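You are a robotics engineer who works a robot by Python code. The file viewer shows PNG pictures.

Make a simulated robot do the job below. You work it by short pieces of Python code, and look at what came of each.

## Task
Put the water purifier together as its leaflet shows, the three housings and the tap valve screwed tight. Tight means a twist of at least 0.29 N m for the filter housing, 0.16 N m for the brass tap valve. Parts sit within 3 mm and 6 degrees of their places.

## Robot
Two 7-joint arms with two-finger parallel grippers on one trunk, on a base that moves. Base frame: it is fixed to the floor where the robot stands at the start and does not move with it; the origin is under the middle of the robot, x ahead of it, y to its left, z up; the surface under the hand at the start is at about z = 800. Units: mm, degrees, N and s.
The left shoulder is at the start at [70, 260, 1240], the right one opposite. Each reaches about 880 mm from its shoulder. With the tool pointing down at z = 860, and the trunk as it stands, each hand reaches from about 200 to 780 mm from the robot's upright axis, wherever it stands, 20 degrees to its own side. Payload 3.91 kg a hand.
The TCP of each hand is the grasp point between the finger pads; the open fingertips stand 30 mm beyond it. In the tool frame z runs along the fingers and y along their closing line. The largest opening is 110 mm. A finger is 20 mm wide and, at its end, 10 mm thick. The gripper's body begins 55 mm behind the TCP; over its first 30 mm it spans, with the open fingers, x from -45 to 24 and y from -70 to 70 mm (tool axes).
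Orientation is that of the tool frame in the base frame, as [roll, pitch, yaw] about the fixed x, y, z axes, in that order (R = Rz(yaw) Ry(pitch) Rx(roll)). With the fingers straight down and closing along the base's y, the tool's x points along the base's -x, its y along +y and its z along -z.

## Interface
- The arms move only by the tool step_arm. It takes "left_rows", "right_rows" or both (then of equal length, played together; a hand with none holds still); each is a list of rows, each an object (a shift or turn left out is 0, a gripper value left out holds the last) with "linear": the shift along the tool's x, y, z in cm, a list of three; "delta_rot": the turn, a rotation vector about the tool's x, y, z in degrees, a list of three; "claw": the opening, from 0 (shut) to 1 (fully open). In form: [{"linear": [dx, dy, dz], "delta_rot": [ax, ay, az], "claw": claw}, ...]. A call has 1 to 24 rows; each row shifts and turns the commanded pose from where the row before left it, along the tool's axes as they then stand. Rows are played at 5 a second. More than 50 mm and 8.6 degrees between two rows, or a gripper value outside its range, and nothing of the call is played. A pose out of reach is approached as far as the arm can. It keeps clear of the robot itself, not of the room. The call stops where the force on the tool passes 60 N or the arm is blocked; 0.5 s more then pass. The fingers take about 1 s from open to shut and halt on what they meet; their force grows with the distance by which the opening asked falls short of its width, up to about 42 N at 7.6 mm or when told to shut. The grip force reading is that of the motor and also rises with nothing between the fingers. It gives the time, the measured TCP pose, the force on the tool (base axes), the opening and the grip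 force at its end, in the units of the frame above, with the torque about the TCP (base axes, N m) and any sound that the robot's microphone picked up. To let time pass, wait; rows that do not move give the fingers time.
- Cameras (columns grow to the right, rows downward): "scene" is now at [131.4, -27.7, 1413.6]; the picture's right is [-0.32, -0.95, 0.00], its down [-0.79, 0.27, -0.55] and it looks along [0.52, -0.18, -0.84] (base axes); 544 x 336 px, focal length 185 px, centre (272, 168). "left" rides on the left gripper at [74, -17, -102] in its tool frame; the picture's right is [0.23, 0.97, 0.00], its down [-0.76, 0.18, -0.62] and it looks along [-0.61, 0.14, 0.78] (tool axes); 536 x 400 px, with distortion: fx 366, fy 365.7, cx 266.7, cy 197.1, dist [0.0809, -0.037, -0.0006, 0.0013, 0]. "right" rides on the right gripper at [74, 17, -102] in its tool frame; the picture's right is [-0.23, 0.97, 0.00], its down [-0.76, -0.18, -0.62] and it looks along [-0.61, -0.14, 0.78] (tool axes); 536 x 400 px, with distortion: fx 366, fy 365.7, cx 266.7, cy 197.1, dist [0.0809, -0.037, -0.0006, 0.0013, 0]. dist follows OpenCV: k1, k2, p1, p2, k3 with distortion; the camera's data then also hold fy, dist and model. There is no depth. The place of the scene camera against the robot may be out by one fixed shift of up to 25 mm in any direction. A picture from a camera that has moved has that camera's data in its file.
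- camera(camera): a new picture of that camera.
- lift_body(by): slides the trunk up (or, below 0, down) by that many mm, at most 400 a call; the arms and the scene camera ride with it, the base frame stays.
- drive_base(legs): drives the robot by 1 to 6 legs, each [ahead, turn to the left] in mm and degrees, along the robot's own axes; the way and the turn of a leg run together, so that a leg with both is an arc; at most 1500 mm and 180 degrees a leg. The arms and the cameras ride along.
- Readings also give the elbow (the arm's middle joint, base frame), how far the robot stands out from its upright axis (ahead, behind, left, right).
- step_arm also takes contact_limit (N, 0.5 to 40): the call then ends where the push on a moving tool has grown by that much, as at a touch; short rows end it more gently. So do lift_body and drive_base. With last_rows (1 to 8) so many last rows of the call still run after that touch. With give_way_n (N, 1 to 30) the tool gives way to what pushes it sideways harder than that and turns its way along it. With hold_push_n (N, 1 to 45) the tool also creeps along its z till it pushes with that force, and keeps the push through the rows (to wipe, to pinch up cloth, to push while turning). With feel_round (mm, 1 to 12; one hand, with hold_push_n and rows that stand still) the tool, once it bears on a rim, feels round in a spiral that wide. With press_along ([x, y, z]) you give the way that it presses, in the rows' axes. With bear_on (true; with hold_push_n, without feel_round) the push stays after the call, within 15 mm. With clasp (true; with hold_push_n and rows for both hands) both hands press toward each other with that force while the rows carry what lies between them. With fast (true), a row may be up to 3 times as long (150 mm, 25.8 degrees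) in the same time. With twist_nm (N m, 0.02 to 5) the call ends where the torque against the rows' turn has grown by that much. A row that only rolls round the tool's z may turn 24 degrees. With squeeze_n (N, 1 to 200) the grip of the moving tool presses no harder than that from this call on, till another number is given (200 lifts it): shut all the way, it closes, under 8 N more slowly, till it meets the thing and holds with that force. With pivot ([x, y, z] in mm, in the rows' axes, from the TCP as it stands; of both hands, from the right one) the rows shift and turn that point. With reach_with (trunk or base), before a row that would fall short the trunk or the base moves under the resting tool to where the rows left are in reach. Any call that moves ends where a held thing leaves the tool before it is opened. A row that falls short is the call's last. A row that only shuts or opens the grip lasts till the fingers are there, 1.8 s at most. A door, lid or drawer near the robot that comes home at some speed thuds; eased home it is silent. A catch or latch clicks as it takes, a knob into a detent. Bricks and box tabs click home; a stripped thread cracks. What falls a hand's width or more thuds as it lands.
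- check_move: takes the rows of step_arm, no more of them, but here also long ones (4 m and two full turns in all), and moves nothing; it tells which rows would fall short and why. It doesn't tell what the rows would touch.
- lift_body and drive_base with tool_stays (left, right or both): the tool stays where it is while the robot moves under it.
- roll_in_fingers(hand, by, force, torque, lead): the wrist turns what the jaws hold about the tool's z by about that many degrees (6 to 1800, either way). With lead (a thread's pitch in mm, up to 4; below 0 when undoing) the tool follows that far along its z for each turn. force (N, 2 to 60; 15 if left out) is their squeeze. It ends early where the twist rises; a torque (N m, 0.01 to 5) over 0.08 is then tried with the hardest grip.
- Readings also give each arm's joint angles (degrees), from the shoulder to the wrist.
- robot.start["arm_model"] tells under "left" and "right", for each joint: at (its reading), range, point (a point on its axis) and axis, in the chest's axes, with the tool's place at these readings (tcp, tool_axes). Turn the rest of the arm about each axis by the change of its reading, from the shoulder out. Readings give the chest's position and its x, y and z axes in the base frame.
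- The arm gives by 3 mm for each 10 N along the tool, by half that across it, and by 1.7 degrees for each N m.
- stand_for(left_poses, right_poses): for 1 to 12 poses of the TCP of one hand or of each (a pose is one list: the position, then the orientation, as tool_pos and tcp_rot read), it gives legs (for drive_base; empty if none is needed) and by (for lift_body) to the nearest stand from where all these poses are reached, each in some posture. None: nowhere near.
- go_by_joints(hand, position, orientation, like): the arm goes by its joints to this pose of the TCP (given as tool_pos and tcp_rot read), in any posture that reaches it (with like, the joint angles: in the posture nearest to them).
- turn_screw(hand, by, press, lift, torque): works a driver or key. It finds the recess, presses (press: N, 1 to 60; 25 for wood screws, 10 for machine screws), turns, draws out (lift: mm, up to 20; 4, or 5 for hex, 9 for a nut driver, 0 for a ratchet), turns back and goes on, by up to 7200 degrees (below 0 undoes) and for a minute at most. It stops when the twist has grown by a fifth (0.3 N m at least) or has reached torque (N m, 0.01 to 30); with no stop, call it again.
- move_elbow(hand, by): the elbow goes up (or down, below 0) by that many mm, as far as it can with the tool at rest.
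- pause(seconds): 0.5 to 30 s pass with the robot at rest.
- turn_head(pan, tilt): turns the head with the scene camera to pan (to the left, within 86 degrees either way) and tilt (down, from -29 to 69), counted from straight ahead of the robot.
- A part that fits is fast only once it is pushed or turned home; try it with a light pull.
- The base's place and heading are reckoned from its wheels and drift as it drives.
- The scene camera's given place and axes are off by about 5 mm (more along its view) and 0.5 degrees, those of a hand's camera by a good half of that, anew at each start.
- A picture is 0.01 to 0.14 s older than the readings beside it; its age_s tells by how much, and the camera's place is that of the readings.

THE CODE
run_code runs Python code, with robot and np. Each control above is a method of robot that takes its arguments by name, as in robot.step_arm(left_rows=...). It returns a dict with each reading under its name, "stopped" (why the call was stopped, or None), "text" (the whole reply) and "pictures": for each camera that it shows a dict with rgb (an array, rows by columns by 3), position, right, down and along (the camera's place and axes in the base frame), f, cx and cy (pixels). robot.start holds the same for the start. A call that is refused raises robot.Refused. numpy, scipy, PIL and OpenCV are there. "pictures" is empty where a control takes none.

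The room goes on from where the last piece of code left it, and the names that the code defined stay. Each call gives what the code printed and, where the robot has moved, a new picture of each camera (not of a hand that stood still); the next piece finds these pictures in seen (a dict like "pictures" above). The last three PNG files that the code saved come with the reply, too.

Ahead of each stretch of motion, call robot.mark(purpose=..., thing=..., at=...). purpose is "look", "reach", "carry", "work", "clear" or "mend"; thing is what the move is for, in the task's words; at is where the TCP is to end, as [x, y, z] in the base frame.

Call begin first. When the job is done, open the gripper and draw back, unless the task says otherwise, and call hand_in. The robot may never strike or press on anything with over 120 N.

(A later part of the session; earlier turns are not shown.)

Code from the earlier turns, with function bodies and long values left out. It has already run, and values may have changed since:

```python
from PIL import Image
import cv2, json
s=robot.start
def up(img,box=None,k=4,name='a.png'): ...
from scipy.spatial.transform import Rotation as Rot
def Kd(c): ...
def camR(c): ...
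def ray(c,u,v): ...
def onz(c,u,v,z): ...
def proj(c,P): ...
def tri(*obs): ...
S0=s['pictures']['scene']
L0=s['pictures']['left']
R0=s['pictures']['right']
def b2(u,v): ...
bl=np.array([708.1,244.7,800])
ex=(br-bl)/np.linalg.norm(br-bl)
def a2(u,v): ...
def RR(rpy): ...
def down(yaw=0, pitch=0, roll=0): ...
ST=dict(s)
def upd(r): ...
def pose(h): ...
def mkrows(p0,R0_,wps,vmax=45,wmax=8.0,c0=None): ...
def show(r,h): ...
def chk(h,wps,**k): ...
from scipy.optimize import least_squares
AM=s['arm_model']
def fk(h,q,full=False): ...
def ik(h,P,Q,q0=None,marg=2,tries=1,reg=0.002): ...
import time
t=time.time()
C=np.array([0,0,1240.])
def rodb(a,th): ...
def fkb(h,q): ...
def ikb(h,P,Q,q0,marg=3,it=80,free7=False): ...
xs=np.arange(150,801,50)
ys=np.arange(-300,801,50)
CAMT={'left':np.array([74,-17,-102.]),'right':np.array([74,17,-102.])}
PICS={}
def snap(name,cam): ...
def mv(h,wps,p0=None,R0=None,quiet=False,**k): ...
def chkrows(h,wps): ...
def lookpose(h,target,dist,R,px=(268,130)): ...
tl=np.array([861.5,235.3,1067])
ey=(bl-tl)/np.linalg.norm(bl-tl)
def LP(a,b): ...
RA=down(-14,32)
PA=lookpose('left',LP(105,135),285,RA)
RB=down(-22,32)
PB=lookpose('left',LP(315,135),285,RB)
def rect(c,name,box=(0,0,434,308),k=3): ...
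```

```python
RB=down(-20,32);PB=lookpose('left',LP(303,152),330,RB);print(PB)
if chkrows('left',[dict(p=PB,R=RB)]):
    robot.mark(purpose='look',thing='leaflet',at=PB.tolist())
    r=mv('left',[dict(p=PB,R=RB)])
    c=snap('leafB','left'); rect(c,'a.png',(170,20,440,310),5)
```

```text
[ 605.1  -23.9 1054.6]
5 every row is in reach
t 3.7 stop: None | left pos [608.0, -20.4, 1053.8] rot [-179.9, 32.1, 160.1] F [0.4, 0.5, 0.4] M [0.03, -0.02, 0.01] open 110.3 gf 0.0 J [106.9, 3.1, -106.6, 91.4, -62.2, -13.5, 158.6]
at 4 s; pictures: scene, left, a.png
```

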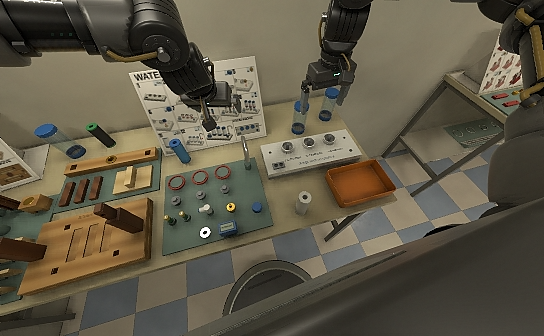

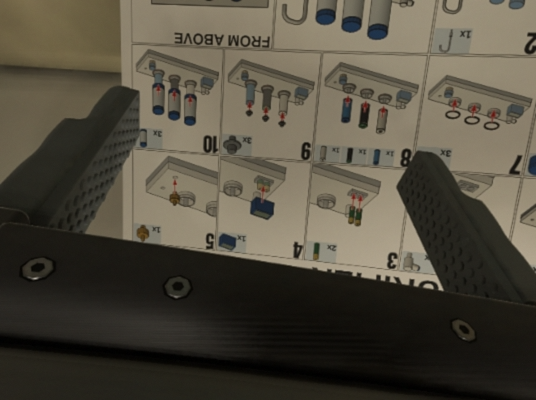

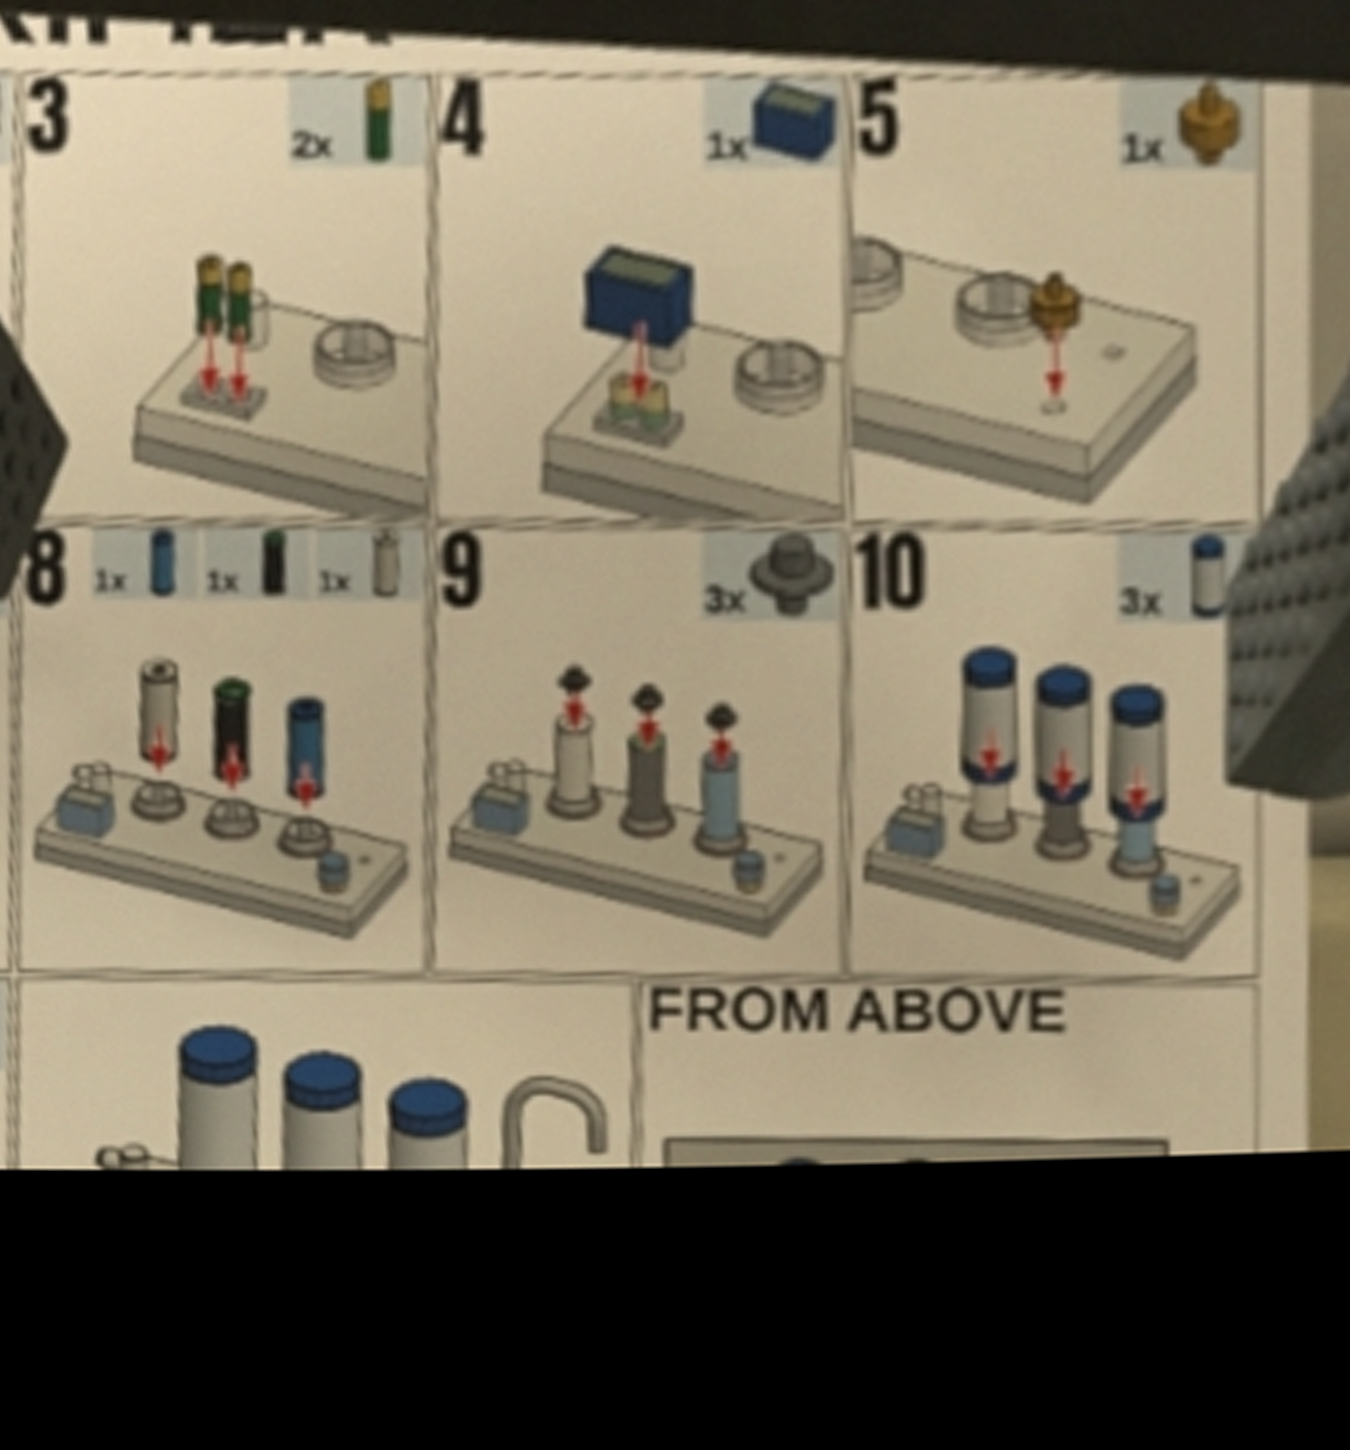

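```python
print(r['text'])
print({a:b for a,b in seen['scene'].items() if a!='rgb'})
RC=down(-24,14);PC=lookpose('left',LP(262,250),315,RC,px=(268,110));print(PC)
if chkrows('left',[dict(p=PC,R=RC)]):
    robot.mark(purpose='look',thing='leaflet',at=PC.tolist())
    r=mv('left',[dict(p=PC,R=RC)])
    print(r['text'])
    c=snap('leafC','left'); rect(c,'a.png',(80,200,440,315),4); rect(c,'b.png',(290,230,434,300),9)
```

```text
time_s: 3.7
left_tool_pos: [608.0, -20.4, 1053.8]
left_tcp_rot: [-179.9, 32.1, 160.1]
left_wrist_force: [0.4, 0.5, 0.4]
left_moment: [0.03, -0.02, 0.01]
left_opening: 110.3
left_gripper_force: 0.0
left_joint angles: [106.9, 3.1, -106.6, 91.4, -62.2, -13.5, 158.6]
left_elbow: [437.1, 252.0, 1342.0]
right_tool_pos: [520.8, -313.1, 1065.7]
right_tcp_rot: [180.0, 0.0, -179.9]
right_wrist_force: [1.1, 0.3, -0.5]
right_moment: [-0.01, 0.04, 0.01]
right_opening: 109.9
right_gripper_force: 0.0
right_joint angles: [112.2, 40.8, -107.4, 102.9, -83.7, 15.7, 150.4]
right_elbow: [356.6, -484.5, 1347.1]
left joints allow a turn about the tool's z of: [350.0, -20.0]
trunk travel left (down, up): [-750.0, 190.0]
robot x, y, heading: [0.9, 2.3, -0.3]
stands out: [653.0, 284.0, 327.0, 561.0]
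chest position: [0.7, -0.4, 1238.7]
chest axes: [[1.0, 0.0, -0.0003], [0.0, 1.0, -0.0003], [0.0003, 0.0003, 1.0]]
head pan, tilt: [-18.8, 56.9]
{'position': array([ 131.5,  -27.2, 1412.5]), 'right': array([-0.3, -0.9,  0. ]), 'down': array([-0.8,  0.3, -0.5]), 'along': array([ 0.5, -0.2, -0.8]), 'f': 185.1, 'cx': 272.0, 'cy': 168.0, 'age_s': 0.018}
[ 625.     8.6 1014.4]
3 every row is in reach
t 5.5 stop: None | left pos [624.4, 7.6, 1014.6] rot [179.6, 14.0, 155.9] F [0.0, 0.3, 0.7] M [0.01, -0.02, 0.01] open 110.3 gf 0.1 J [103.6, -0.3, -110.0, 72.2, -65.8, 8.1, 140.6]
time_s: 5.5
left_tool_pos: [624.4, 7.6, 1014.6]
left_tcp_rot: [179.6, 14.0, 155.9]
left_wrist_force: [0.0, 0.3, 0.7]
left_moment: [0.01, -0.02, 0.01]
left_opening: 110.3
left_gripper_force: 0.1
left_joint angles: [103.6, -0.3, -110.0, 72.2, -65.8, 8.1, 140.6]
left_elbow: [439.9, 231.0, 1318.7]
right_tool_pos: [520.6, -313.4, 1065.7]
right_tcp_rot: [180.0, 0.0, -179.9]
right_wrist_force: [-0.3, 0.3, -0.4]
right_moment: [-0.03, 0.03, -0.02]
right_opening: 109.9
right_gripper_force: 0.0
right_joint angles: [112.2, 40.8, -107.4, 102.9, -83.7, 15.7, 150.4]
right_elbow: [356.6, -484.5, 1347.1]
left joints allow a turn about the tool's z of: [330.0, -40.0]
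trunk travel left (down, up): [-750.0, 190.0]
robot x, y, heading: [0.9, 2.3, -0.3]
stands out: [666.0, 284.0, 324.0, 561.0]
chest position: [0.4, -0.8, 1238.7]
chest axes: [[1.0, 0.0, -0.0001], [0.0, 1.0, 0.0], [0.0001, 0.0, 1.0]]
head pan, tilt: [-18.8, 56.9]
at 6 s; pictures: scene, left, a.png, b.png
```

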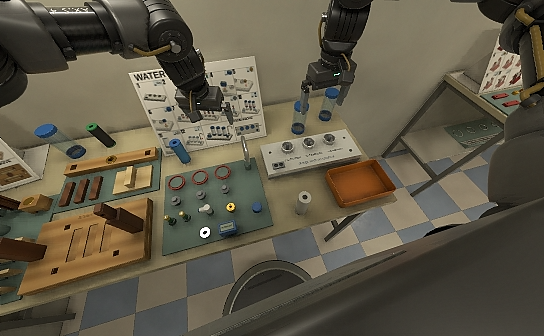

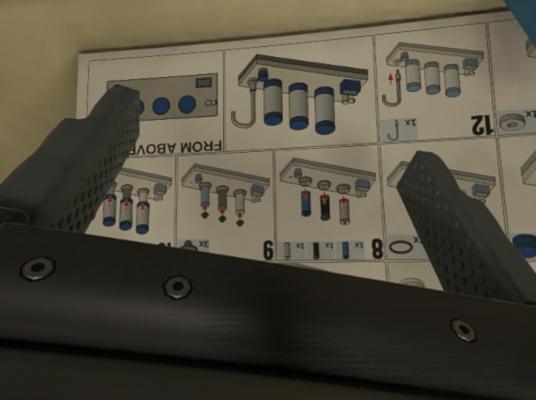

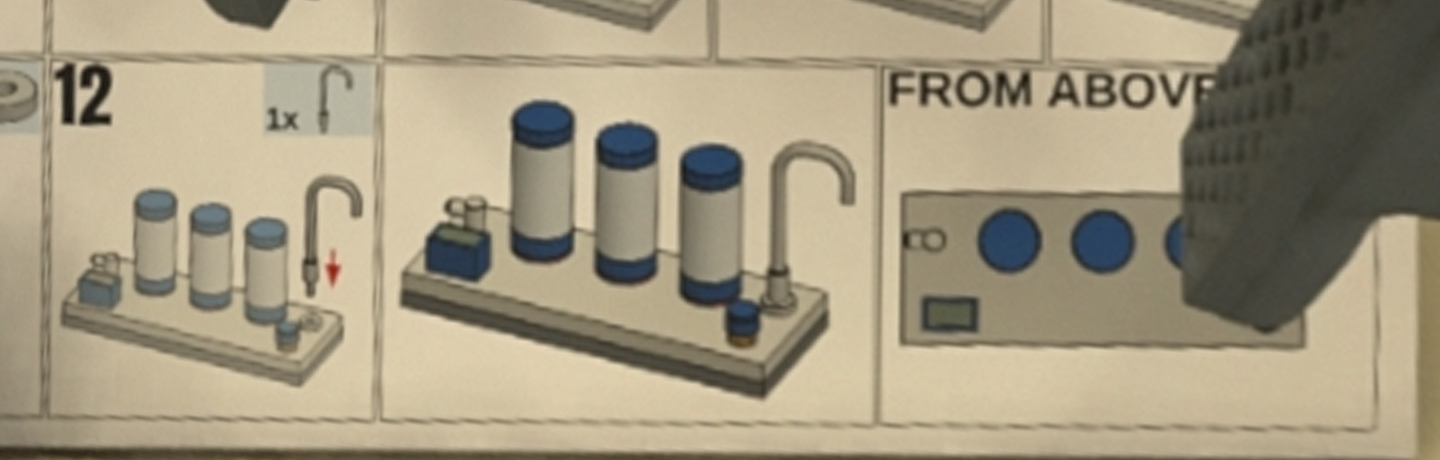

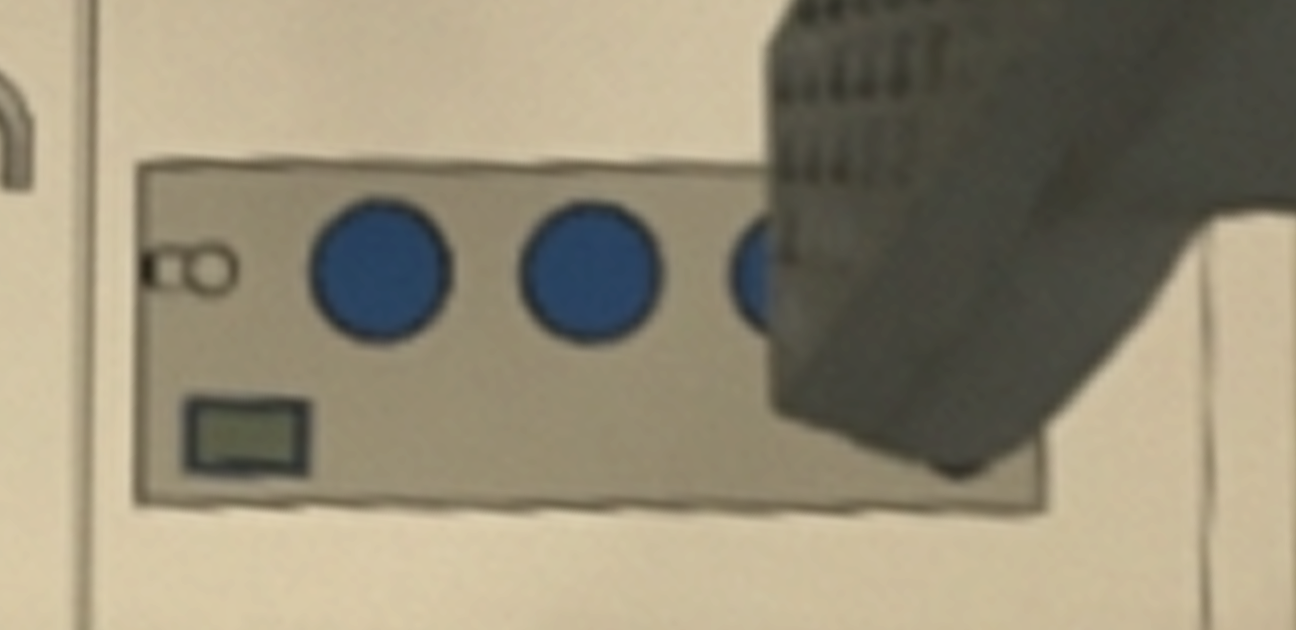

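```python
tasks={'elbow':(409,103,850),'bat1':(414,226,855),'bat2':(413,179,855),'meter':(330,51,850),'valve':(397,31,845),'knob':(369,-53,836),'ring1':(562,203,833),'ring3':(552,33,833),'blue':(662,162,905),'cap1':(483,206,845),'washer':(342,126,835),'spout':(541,-65,960),'white':(313,-193,905),'h1':(673,-336,935),'h2':(710,-492,935),
'Pel':(570,-168,870),'Pbat':(497,-170,870),'N1':(561,-237,862),'N3':(547,-415,862),'N1h':(561,-237,1000),'N3h':(547,-415,1000),'Pv':(470,-480,870),'Ps':(542,-487,990)}
def reach(h,b,hd,cz,dzs=(0,100),yaw=86,T=tasks,marg=3):
    Rb=Rot.from_euler('z',hd,degrees=True);names=[];P=[]
    for n,p in T.items():
        for d in dzs:
            names.append(n+'+%d'%d);P.append(Rb.inv().apply(np.array(p)+[0,0,d]-np.array([b[0],b[1],cz])))
    P=np.array(P);Q=np.tile((Rb.inv()*down(yaw)).as_matrix(),(len(P),1,1))
    e,q=ikb(h,P,Q,AM[h]['at'],it=120,marg=marg)
    return names,e,q
for b,hd in [((0,0),20),((0,0),25),((0,0),30),((40,15),22),((60,25),25)]:
    for cz in [1240,1290,1340,1390]:
        n,e,q=reach('right',b,hd,cz)
        print(b,hd,cz,[(a,round(x)) for a,x in zip(n,e) if x>1.5])
```

```text
(0, 0) 20 1240 [('knob+100', 2), ('white+0', 65), ('white+100', 96), ('N3h+0', 10), ('N3h+100', 66), ('Pv+100', 63), ('Ps+0', 32), ('Ps+100', 100)]
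(0, 0) 20 1290 [('blue+0', 5), ('white+0', 38), ('white+100', 84), ('N3h+100', 40), ('Ps+100', 64)]
(0, 0) 20 1340 [('ring1+0', 5), ('blue+0', 15), ('white+0', 5), ('white+100', 65), ('N3h+100', 10), ('Ps+100', 32)]
(0, 0) 20 1390 [('ring1+0', 19), ('blue+0', 27), ('blue+100', 5), ('white+100', 38)]
(0, 0) 25 1240 [('knob+100', 18), ('white+0', 77), ('white+100', 111), ('N3+100', 28), ('N3h+0', 53), ('N3h+100', 119), ('Ps+0', 71), ('Ps+100', 142)]
(0, 0) 25 1290 [('white+0', 49), ('white+100', 98), ('N3h+0', 20), ('N3h+100', 85), ('Ps+100', 110)]
(0, 0) 25 1340 [('white+0', 15), ('white+100', 77), ('N3h+100', 53), ('Ps+100', 71)]
(0, 0) 25 1390 [('ring1+0', 4), ('blue+0', 11), ('white+100', 49), ('N3h+100', 20)]
(0, 0) 30 1240 [('knob+100', 34), ('white+0', 87), ('white+100', 125), ('h1+100', 7), ('h2+100', 15), ('N1h+100', 22), ('N3h+0', 93), ('N3h+100', 165), ('Ps+100', 176)]
(0, 0) 30 1290 [('knob+100', 16), ('white+0', 58), ('white+100', 110), ('N1h+100', 3), ('N3h+100', 132), ('Ps+100', 143)]
(0, 0) 30 1340 [('white+0', 22), ('white+100', 87), ('N3h+100', 93)]
(0, 0) 30 1390 [('white+100', 58)]
(40, 15) 22 1240 [('knob+100', 36), ('white+0', 94), ('white+100', 131), ('N3+100', 33), ('N3h+0', 59), ('N3h+100', 122), ('Ps+0', 78), ('Ps+100', 151)]
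(40, 15) 22 1290 [('knob+100', 17), ('white+0', 64), ('white+100', 116), ('N3h+0', 25), ('N3h+100', 90), ('Ps+100', 116)]
(40, 15) 22 1340 [('white+0', 27), ('white+100', 94), ('N3h+100', 59), ('Ps+100', 78)]
(40, 15) 22 1390 [('white+100', 64), ('N3h+100', 25)]
(60, 25) 25 1240 [('meter+100', 21), ('valve+100', 7), ('knob+0', 13), ('knob+100', 59), ('white+0', 110), ('white+100', 153), ('h1+100', 10), ('h2+100', 25), ('Pbat+100', 18), ('N1h+100', 7), ('N3h+0', 99), ('N3h+100', 168), ('Ps+100', 190)]
(60, 25) 25 1290 [('meter+100', 3), ('knob+100', 39), ('white+0', 77), ('white+100', 135), ('Pbat+100', 5), ('N3h+100', 136)]
(60, 25) 25 1340 [('knob+100', 13), ('white+0', 37), ('white+100', 110), ('N3h+100', 99)]
(60, 25) 25 1390 [('white+100', 77)]
at 6 s; pictures: none, as the robot has not moved
```

```python
print('post',tri((S0,138,226),(S0,138,226))[0] if False else onz(S0,136,224,835), [onz(S0,100,208,z) for z in (950,1000)])
robot.mark(purpose='reach',thing='elbow fitting',at=[409,103,860])
r=upd(robot.lift_body(by=60)); show(r,'right')
r=upd(robot.drive_base(legs=[[0,20]])); print(r['text'])
def mv2(lw,rw,**k):
    pl,Rl=pose('left');pr,Rr=pose('right')
    n=max(len(mkrows(pl,Rl,lw)),len(mkrows(pr,Rr,rw)))
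    a=mkrows(pl,Rl,[dict(lw[0],n=n)]) if len(lw)==1 else mkrows(pl,Rl,lw)
    b=mkrows(pr,Rr,[dict(rw[0],n=n)]) if len(rw)==1 else mkrows(pr,Rr,rw)
    z={'linear':[0,0,0]}
    a+=[z]*(n-len(a));b+=[z]*(n-len(b))
    t=robot.check_move(left_rows=a,right_rows=b)['text'];print(n,t)
    if t.startswith('every'):
        r=upd(robot.step_arm(left_rows=a,right_rows=b,**k));show(r,'left');show(r,'right');return r
Rb=Rot.from_euler('z',20,degrees=True)
r=mv2([dict(p=Rb.apply([440,430,1130]),R=down(0,10))],[dict(p=[470,-75,1050],R=down(86))])
```

```text
post [427.5 319.2 835. ] [array([444. , 341.9, 950. ]), array([ 410.3,  302. , 1000. ])]
t 6.9 stop: None | right pos [520.8, -313.2, 1125.2] rot [180.0, 0.0, -179.9] F [0.1, -0.8, -0.2] M [-0.03, -0.01, 0.0] open 109.9 gf 0.0 J [112.0, 40.9, -107.5, 103.0, -83.5, 15.4, 150.5]
time_s: 8.8
left_tool_pos: [583.5, 224.6, 1073.6]
left_tcp_rot: [179.7, 14.2, 176.3]
left_wrist_force: [0.3, 0.0, 0.5]
left_moment: [-0.05, -0.01, 0.0]
left_opening: 110.3
left_gripper_force: 0.0
left_joint angles: [103.8, -0.4, -110.7, 72.3, -65.1, 8.3, 141.0]
left_elbow: [335.4, 364.9, 1378.5]
right_tool_pos: [598.3, -111.6, 1125.4]
right_tcp_rot: [-180.0, 0.1, -159.7]
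right_wrist_force: [0.3, 0.1, -0.4]
right_moment: [-0.03, 0.04, -0.01]
right_opening: 109.9
right_gripper_force: 0.0
right_joint angles: [112.0, 40.9, -107.5, 102.9, -83.6, 15.5, 150.4]
right_elbow: [501.3, -331.2, 1408.3]
trunk travel left (down, up): [-810.0, 130.0]
robot x, y, heading: [3.3, -3.3, 20.6]
stands out: [666.0, 284.0, 325.0, 561.0]
chest position: [0.3, 1.5, 1301.4]
chest axes: [[0.9378, 0.3472, -0.0004], [-0.3472, 0.9378, -0.0008], [0.0001, 0.0009, 1.0]]
head pan, tilt: [-18.8, 56.9]
11 every row is in reach
t 12.2 stop: None | left pos [265.1, 554.4, 1132.2] rot [179.8, 10.0, 179.7] F [-0.8, 0.0, 0.1] M [-0.02, -0.01, -0.02] open 110.3 gf 0.0 J [130.2, 66.2, -123.2, 121.9, -76.9, 9.7, 123.1]
t 12.2 stop: None | right pos [468.5, -75.3, 1051.6] rot [179.9, -0.1, -93.8] F [-0.6, -0.9, 1.1] M [-0.01, 0.02, -0.01] open 109.9 gf 0.0 J [110.9, 34.0, -117.3, 130.7, -67.5, 3.5, 117.4]
at 12 s; pictures: scene, right, left
```

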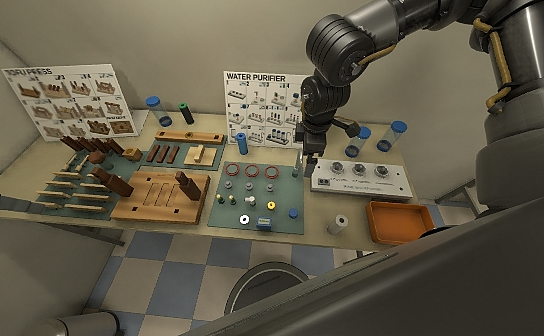

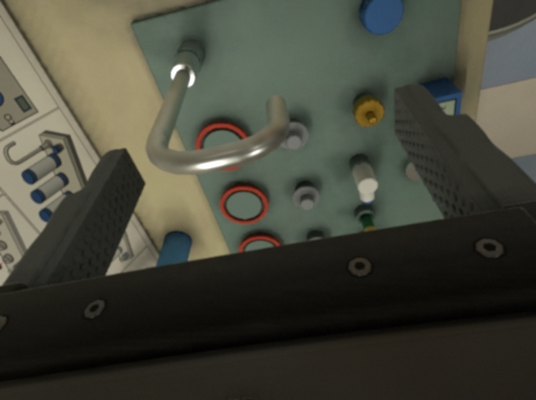

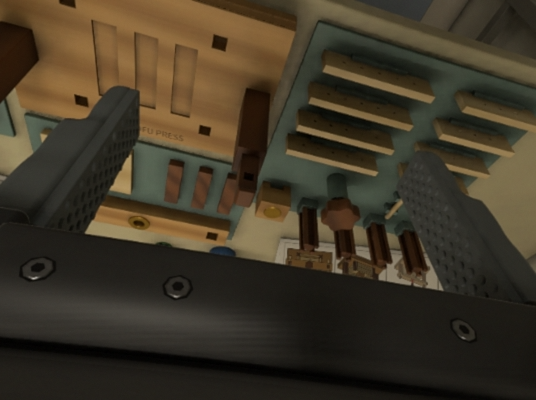

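```python
from PIL import ImageDraw
def view(c,box=None,k=None,name='a.png',gain=1.3,marks=None,curves=None,grid=True):
    img=c['rgb']; 
    if box is None: box=(0,0,img.shape[1],img.shape[0])
    x0,y0,x1,y1=[int(round(v)) for v in box]
    k=k or max(1,int(min(1300/(x1-x0),1100/(y1-y0))))
    im=Image.fromarray(np.clip(255*(img/255.*gain)**0.85,0,255).astype(np.uint8)).crop((x0,y0,x1,y1)).resize(((x1-x0)*k,(y1-y0)*k),Image.BICUBIC)
    d=ImageDraw.Draw(im); T=lambda u,v:((u-x0+.5)*k,(v-y0+.5)*k)
    if grid:
        st=10 if (x1-x0)<=200 else 20
        for u in range((x0//st+1)*st,x1,st):
            X=T(u,0)[0]; d.line([X,0,X,10],fill=(255,255,0)); d.text((X+2,10),str(u),fill=(255,255,0))
            for v in range((y0//st+1)*st,y1,st):
                Y=T(u,v)[1]; d.point([X,Y,X+1,Y,X,Y+1,X+1,Y+1],fill=(255,255,0))
        for v in range((y0//st+1)*st,y1,st):
            Y=T(0,v)[1]; d.line([0,Y,10,Y],fill=(255,255,0)); d.text((12,Y-5),str(v),fill=(255,255,0))
    for u,v in (marks if marks is not None else []):
        X,Y=T(u,v); d.line([X-6,Y,X+6,Y],fill=(255,0,255)); d.line([X,Y-6,X,Y+6],fill=(255,0,255))
    for cv in (curves or []):
        for u,v in cv:
            X,Y=T(u,v); d.ellipse([X-1,Y-1,X+1,Y+1],fill=(0,255,255))
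    im.save(name)
S1=snap('S1','scene');M1=snap('M1','right')
view(M1,(130,0,480,270),name='a.png')
view(S1,(205,110,420,250),name='b.png')
```

```text
at 12 s; pictures: a.png, b.png
```

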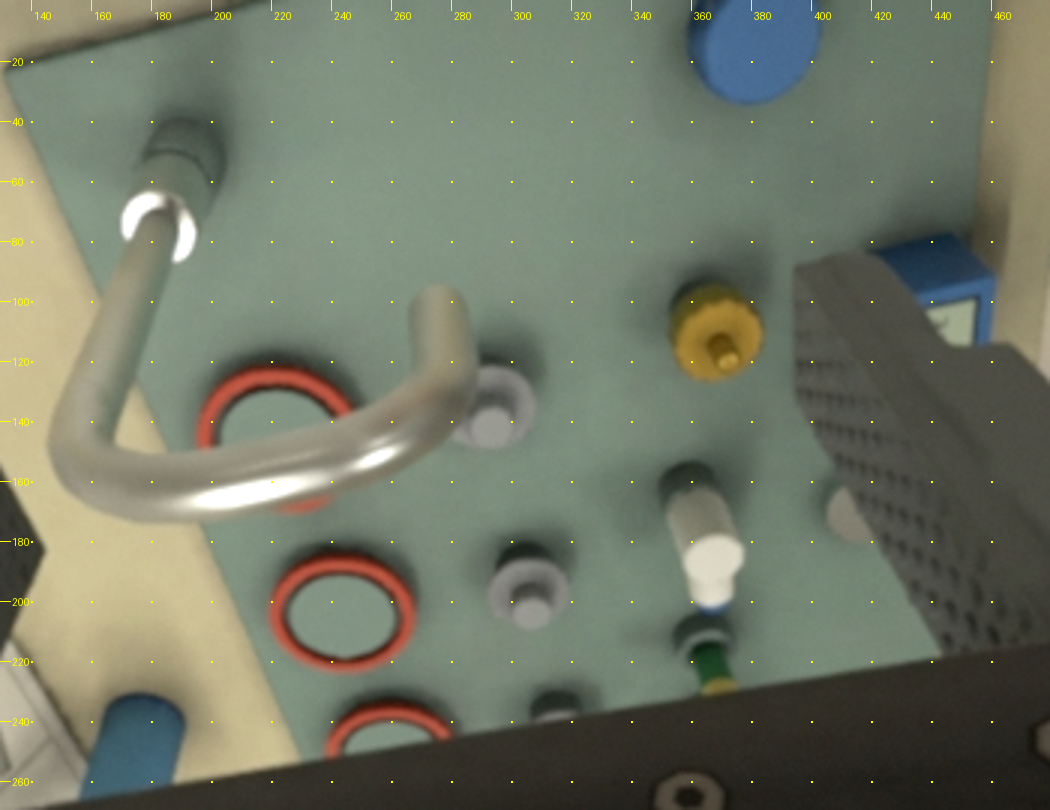

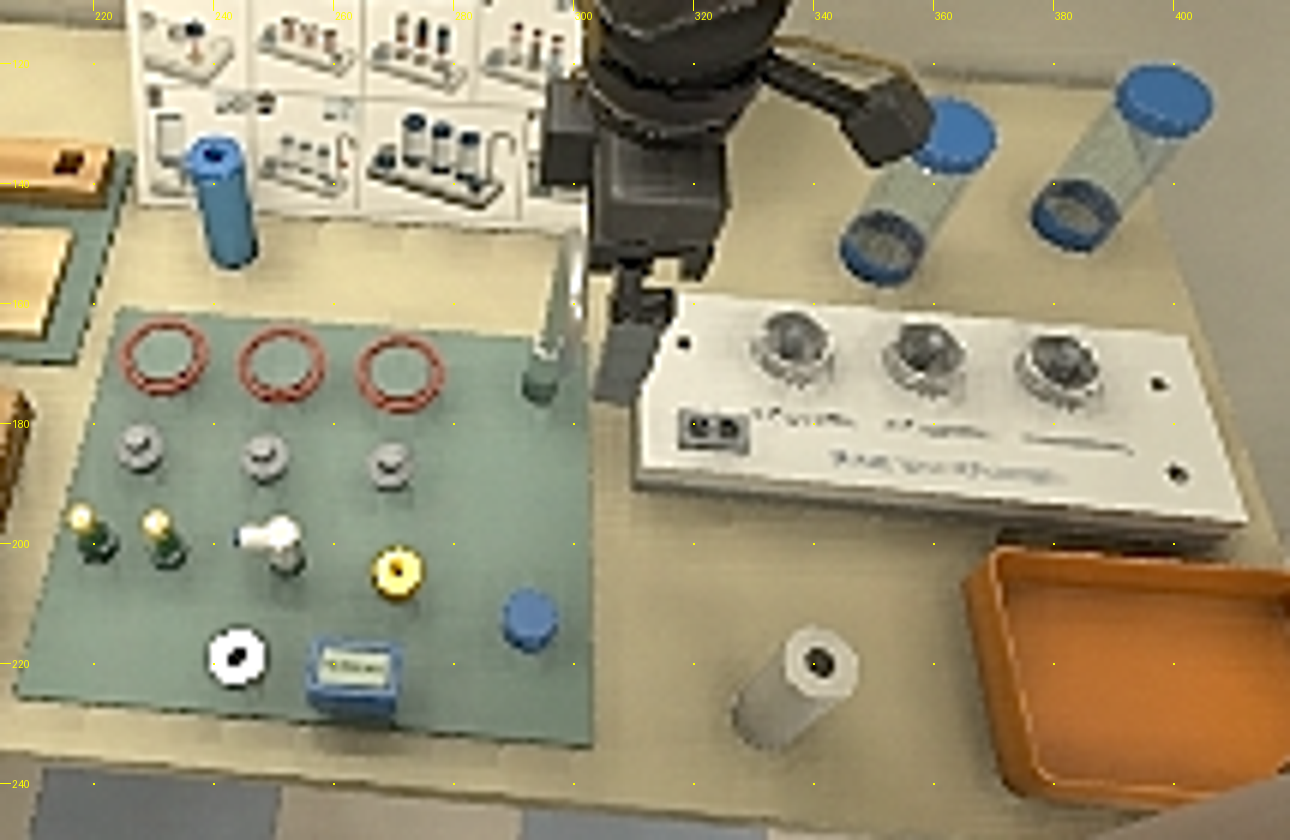

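```python
for n,a,b in [('mat fr corner',(302.5,167),(131,22)),('ring2',(251.3,170.3),(244,203.5)),('ring3',(271,171.7),(224,146)),('cap2 top',(248,184.5),(307,204)),('cap3 top',(269.3,186.5),(293,142)),('elbow top',(251.5,197.7),(367,184.5)),('valve top',(270.5,203),(372,119)),('knob',(292.6,212),(380,13)),('spout collar',(295.7,167.5),(182,75)),('bat2 top',(230.3,196.3),(370,234))]:
    print(n,tri((S1,*a),(M1,*b)))
p=tri((S1,295.7,167.5),(M1,182,75))[0]
# spout's arch in the vertical plane through its stem, along -x
for uv in [(156,148),(200,164),(250,154),(277,125),(276,103)]:
    o,rr=ray(M1,*uv); n=np.array([0.075,0.997,0]); print(uv,o+rr*((p-o)@n)/(rr@n))
```

```text
mat fr corner (array([ 585.8, -102.5,  794.1]), [0.7, 0.7])
ring2 (array([557.5, 120.1, 800.9]), [0.1, 0.1])
ring3 (array([550.8,  34.8, 803.7]), [0.3, 0.3])
cap2 top (array([479.3, 125.3, 821.3]), [1.7, 1.7])
cap3 top (array([474. ,  40.7, 819.8]), [2.4, 2.4])
elbow top (array([412.6, 102.9, 840.9]), [0.1, 0.1])
valve top (array([397.2,  32.5, 833.4]), [0.6, 0.6])
knob (array([375.3, -49.6, 806.6]), [1.7, 1.7])
spout collar (array([543.1, -64.2, 854.1]), [0.9, 0.9])
bat2 top (array([418.6, 183.6, 834.5]), [0.5, 0.5])
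(156, 148) [536.8 -63.8 972.3]
(200, 164) [507.1 -61.5 998.5]
(250, 154) [481.5 -59.6 998.1]
(277, 125) [467.5 -58.5 973.9]
(276, 103) [467.5 -58.5 946.2]
at 12 s; pictures: none, as the robot has not moved
```

```python
robot.mark(purpose='reach',thing='elbow fitting',at=[411,103,860])
w=[dict(p=[450,-10,1055]),dict(p=[420,85,960],R=down(86))]
if chkrows('right',w):
    r=mv('right',w)
    M2=snap('M2','right')
    p,R=M2['tool']
    print('cam in tool',R.inv().apply(M2['position']-p),(R.inv().as_matrix()@camR(M2)).T.round(3).tolist())
    p,R=M1['tool']
    print('cam in tool',R.inv().apply(M1['position']-p),(R.inv().as_matrix()@camR(M1)).T.round(3).tolist())
    p,R=M2['tool']
    cs=[proj(M2,p+R.apply([[x,y,z] for z in np.arange(-20,30.1,2)])) for x in(-10,10) for y in (-55,55)]+[proj(M2,p+R.apply([[x,sg*y,30] for x in (-10,10) for y in np.arange(55,65.1,1)])) for sg in(-1,1)]
    view(M2,(0,0,536,300),k=3,curves=cs)
```

```text
6 every row is in reach
t 14.6 stop: None | right pos [420.5, 84.1, 957.2] rot [179.8, 0.3, -94.4] F [-1.1, 0.4, -0.3] M [0.01, 0.03, 0.02] open 109.9 gf 0.0 J [96.2, 6.6, -116.3, 111.1, -63.7, -3.1, 127.1]
cam in tool [  73.5   17.9 -103.6] [[-0.228, 0.974, 0.001], [-0.763, -0.178, -0.622], [-0.605, -0.143, 0.783]]
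cam in tool [  74.5   18.1 -100.2] [[-0.229, 0.973, 0.001], [-0.761, -0.178, -0.624], [-0.607, -0.144, 0.782]]
at 15 s; pictures: scene, right, a.png
```

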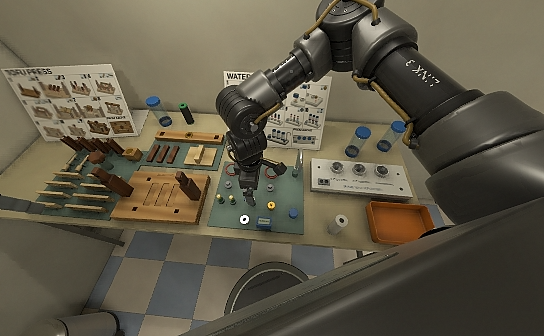

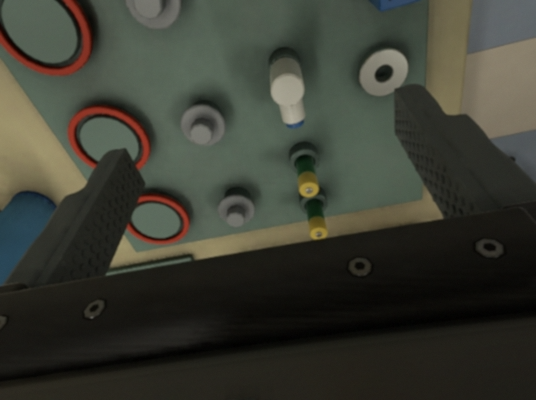

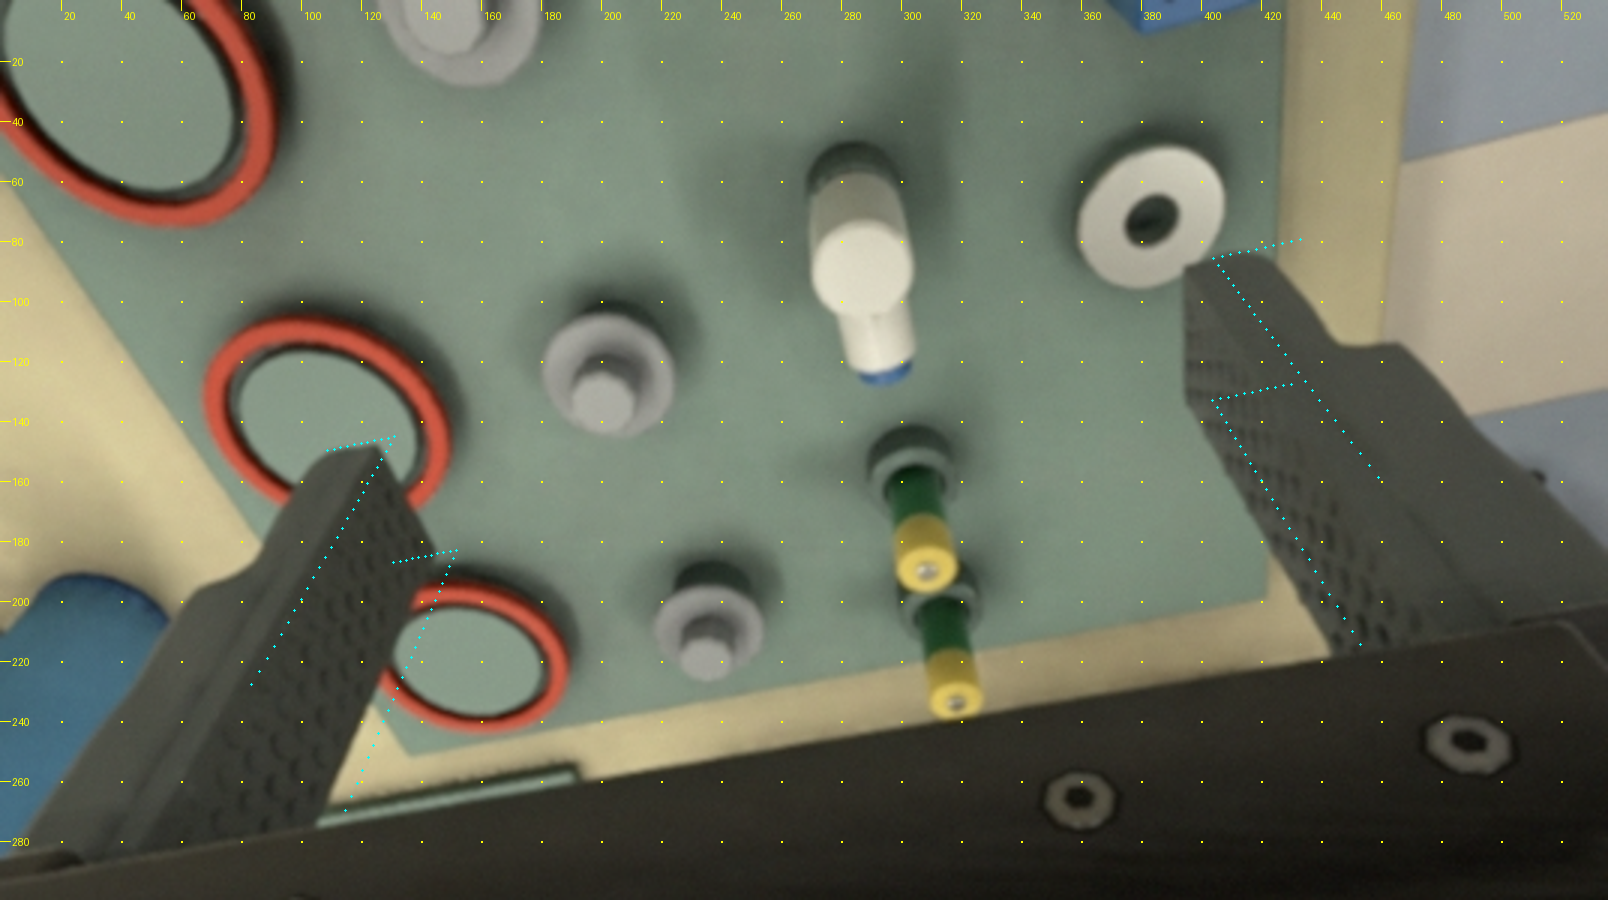

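```python
np.set_printoptions(precision=2,suppress=True,linewidth=170)
for i in range(3):
    r=robot.camera(camera='right'); c=r['pictures']['right']
    print(r['text'][:600].replace('\n',' | ')); print(c['position'],c['along']*100,c['age_s'])
print(M2['position'],seen['right']['position'])
q=ST['right_joint angles'];P,Q=fk('right',q)
print(np.array(ST['chest axes']).T@P+ST['chest position'],np.array(ST['chest axes'])@P+ST['chest position'],ST['chest position'],ST['chest axes'])
```

```text
taken
[ 397.3   11.6 1060.5] [ 18.66  59.64 -78.07] 0.02
taken
[ 397.3   11.6 1060.5] [ 18.66  59.64 -78.07] 0.02
taken
[ 397.3   11.6 1060.5] [ 18.66  59.64 -78.07] 0.02
[ 397.3   11.6 1060.5] [ 397.3   11.6 1060.5]
[420.72  83.63 957.64] [ 374.25 -210.77  957.63] [-0.2, -0.8, 1301.2] [[0.9378, 0.3472, 0.0], [-0.3472, 0.9378, -0.0001], [0.0, 0.0001, 1.0]]
at 15 s; pictures: none, as the robot has not moved
```

```python
from scipy.ndimage import map_coordinates, gaussian_filter
# nominal mount
def mount_nom(cs): return Rot.from_matrix(np.array([c['tool'][1].inv().as_matrix()@camR(c) for c in cs])).mean()
R0['tool']=(np.array(s['right_tool_pos']),RR(s['right_tcp_rot']))
MN={'right':mount_nom([R0,M1,M2])}
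L0['tool']=(np.array(s['left_tool_pos']),RR(s['left_tcp_rot']))
MN['left']=mount_nom([L0,PICS['leafA'],PICS['leafB'],PICS['leafC']])
HE={'right':np.array([0,3.0,0,0,0,0.]),'left':np.zeros(6)}
def toolest(c,h='right'):
    if 'test' not in c:
        Rc=Rot.from_matrix(camR(c))*MN[h].inv(); p,R=c['tool']
        Rm=Rot.concatenate([Rc,R]).mean()
        pc=np.array(c['position'])-Rm.apply(CAMT[h])
        c['test']=((p+pc)/2,Rm)
    return c['test']
def cal(c,he=None,dp=None,h='right'):
    he=HE[h] if he is None else he
    p,R=toolest(c,h); dp=c.get('dp',np.zeros(6)) if dp is None else dp
    p=p+dp[:3];R=Rot.from_rotvec(dp[3:],degrees=True)*R
    M=(R*Rot.from_rotvec(he[3:],degrees=True)*MN[h]).as_matrix()
    o=dict(c);o.update(position=p+R.apply(CAMT[h]+he[:3]),right=M[:,0],down=M[:,1],along=M[:,2],T=(p,R));return o
def circ(C,r,a0=0,a1=360,n=72):
    a=np.radians(np.linspace(a0,a1,n,endpoint=(a1-a0)<360)); return np.array(C)+r*np.c_[np.cos(a),np.sin(a),0*a]
def fitc(c,C,r,arcs=((0,360),),w=3,fixr=False,pol=None,it=3,ch=None):
    C=np.array(C,float);img=gaussian_filter(c['rgb'].astype(float),(0.6,0.6,0))
    ang=np.radians(np.concatenate([np.arange(a,b,4.) for a,b in arcs]));D=np.c_[np.cos(ang),np.sin(ang),0*ang]
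    for k in range(it):
        uv=proj(c,C+r*D);tg=proj(c,C+r*D+0.1*np.c_[-D[:,1],D[:,0],0*ang])-uv
        nr=np.c_[tg[:,1],-tg[:,0]];nr/=np.linalg.norm(nr,axis=1)[:,None]
        nr*=np.sign(((proj(c,C+(r+.1)*D)-uv)*nr).sum(1))[:,None]
        ww=w if k==0 else max(1.5,w/2)
        ts=np.arange(-ww-.5,ww+.51,.125);X=uv[:,None]+nr[:,None]*ts[None,:,None]
        V=np.stack([map_coordinates(img[...,j],[X[...,1],X[...,0]],order=3,mode='nearest') for j in range(3)],-1)
        G=V[:,8:]-V[:,:-8];tt=ts[4:-4]
        g=np.linalg.norm(G,axis=2) if pol is None else pol*(G@np.array(ch if ch is not None else [.33,.33,.33]))
        j=g.argmax(1);gm=g.max(1)
        ok=(j>0)&(j<len(tt)-1)&(gm>0.2*np.median(gm))&(uv[:,0]>1)&(uv[:,0]<534)&(uv[:,1]>1)
        E=uv+nr*tt[j][:,None]
        def f(x): return (((proj(c,np.r_[x[:2],C[2]]+(r if fixr else x[2])*D)-E)*nr).sum(1))[ok]
        o=least_squares(f,np.r_[C[:2],r],loss='cauchy',f_scale=0.35)
        C[:2]=o.x[:2]
        if not fixr: r=o.x[2]
    return dict(C=C,r=r,uv=proj(c,C)[0],rms=float(np.median(np.abs(o.fun))),n=int(ok.sum()),pts=proj(c,C+r*D),rho=r/np.linalg.norm(C-c['position']))
OBS=[] # (picture name, landmark, u, v, sigma, rho)
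FING=[(394.5,87,(10,55,30)),(394.5,133,(-10,55,30)),(124.5,147.5,(10,-55,30)),(144.5,183,(-10,-55,30))]
def ob(pn,ln,uv,z,r,sig=0.4,pr=True,**k):
    c=cal(PICS[pn]); C=onz(c,*uv,z) if len(uv)==2 else np.r_[uv[:2],z]
    f=fitc(c,C,r,**k)
    OBS[:]=[o for o in OBS if o[:2]!=(pn,ln)]
    OBS.append((pn,ln,*f['uv'],sig,f['rho']))
    if pr: print(pn,ln,f['C'],'r %.2f rms %.2f n %d'%(f['r'],f['rms'],f['n']),f['uv'])
    return f
RED=[1,-.7,-.3]
f1=[ob('M1','ring2',(244,203.5),805,30,pol=-1,ch=RED),ob('M1','cap2',(307,204),828,7.5,w=2),ob('M1','elbow',(367,184.5),848,10,w=2,arcs=((130,410),)),ob('M1','cap3',(293,142),828,7.5,w=2),ob('M1','valve',(368.5,113),820,15,w=2,arcs=((-30,200),))]
f2=[ob('M2','ring2',(41,22),805,30,pol=-1,ch=RED),ob('M2','ring1',(108,139),805,30,pol=-1,ch=RED,arcs=((130,390),))]
view(cal(M1),(200,80,420,250),name='a.png',curves=[f['pts'] for f in f1])
view(cal(M2),(0,0,430,260),name='b.png',curves=[f['pts'] for f in f2])
for n,uv,z in [('ring',(41,22),805),('ring',(108,139),805),('ring',(156,218),805),('cap',(200,134),828),('cap',(235,219),828),('elbow',(287,89),848),('bat',(308.5,189.5),848),('bat',(318,233),848),('washer',(383.5,73),812)]: print(n,onz(cal(M2),*uv,z))
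```

```text
M1 ring2 [555.13 120.01 805.  ] r 30.38 rms 0.24 n 90 [243.66 205.18]
M1 cap2 [477.84 122.13 828.  ] r 7.34 rms 0.25 n 90 [306.78 204.17]
M1 elbow [410.66  99.92 848.  ] r 10.03 rms 0.11 n 70 [367.32 185.97]
M1 cap3 [472.06  38.36 828.  ] r 6.99 rms 0.23 n 85 [293.5  141.74]
M1 valve [394.92  34.92 820.  ] r 13.27 rms 0.13 n 58 [369.13 113.86]
M2 ring2 [551.32  30.73 805.  ] r 30.68 rms 0.14 n 47 [39.18 26.78]
M2 ring1 [556.9  116.64 805.  ] r 30.66 rms 0.23 n 65 [109.64 142.76]
ring [548.35  28.73 805.  ]
ring [556.22 113.34 805.  ]
ring [561.19 198.92 805.  ]
cap [478.01 119.77 828.  ]
cap [483.27 203.52 828.  ]
elbow [409.    98.57 848.  ]
bat [414.37 176.18 848.  ]
bat [417.5  221.49 848.  ]
washer [346.76 122.99 812.  ]
at 15 s; pictures: a.png, b.png
```

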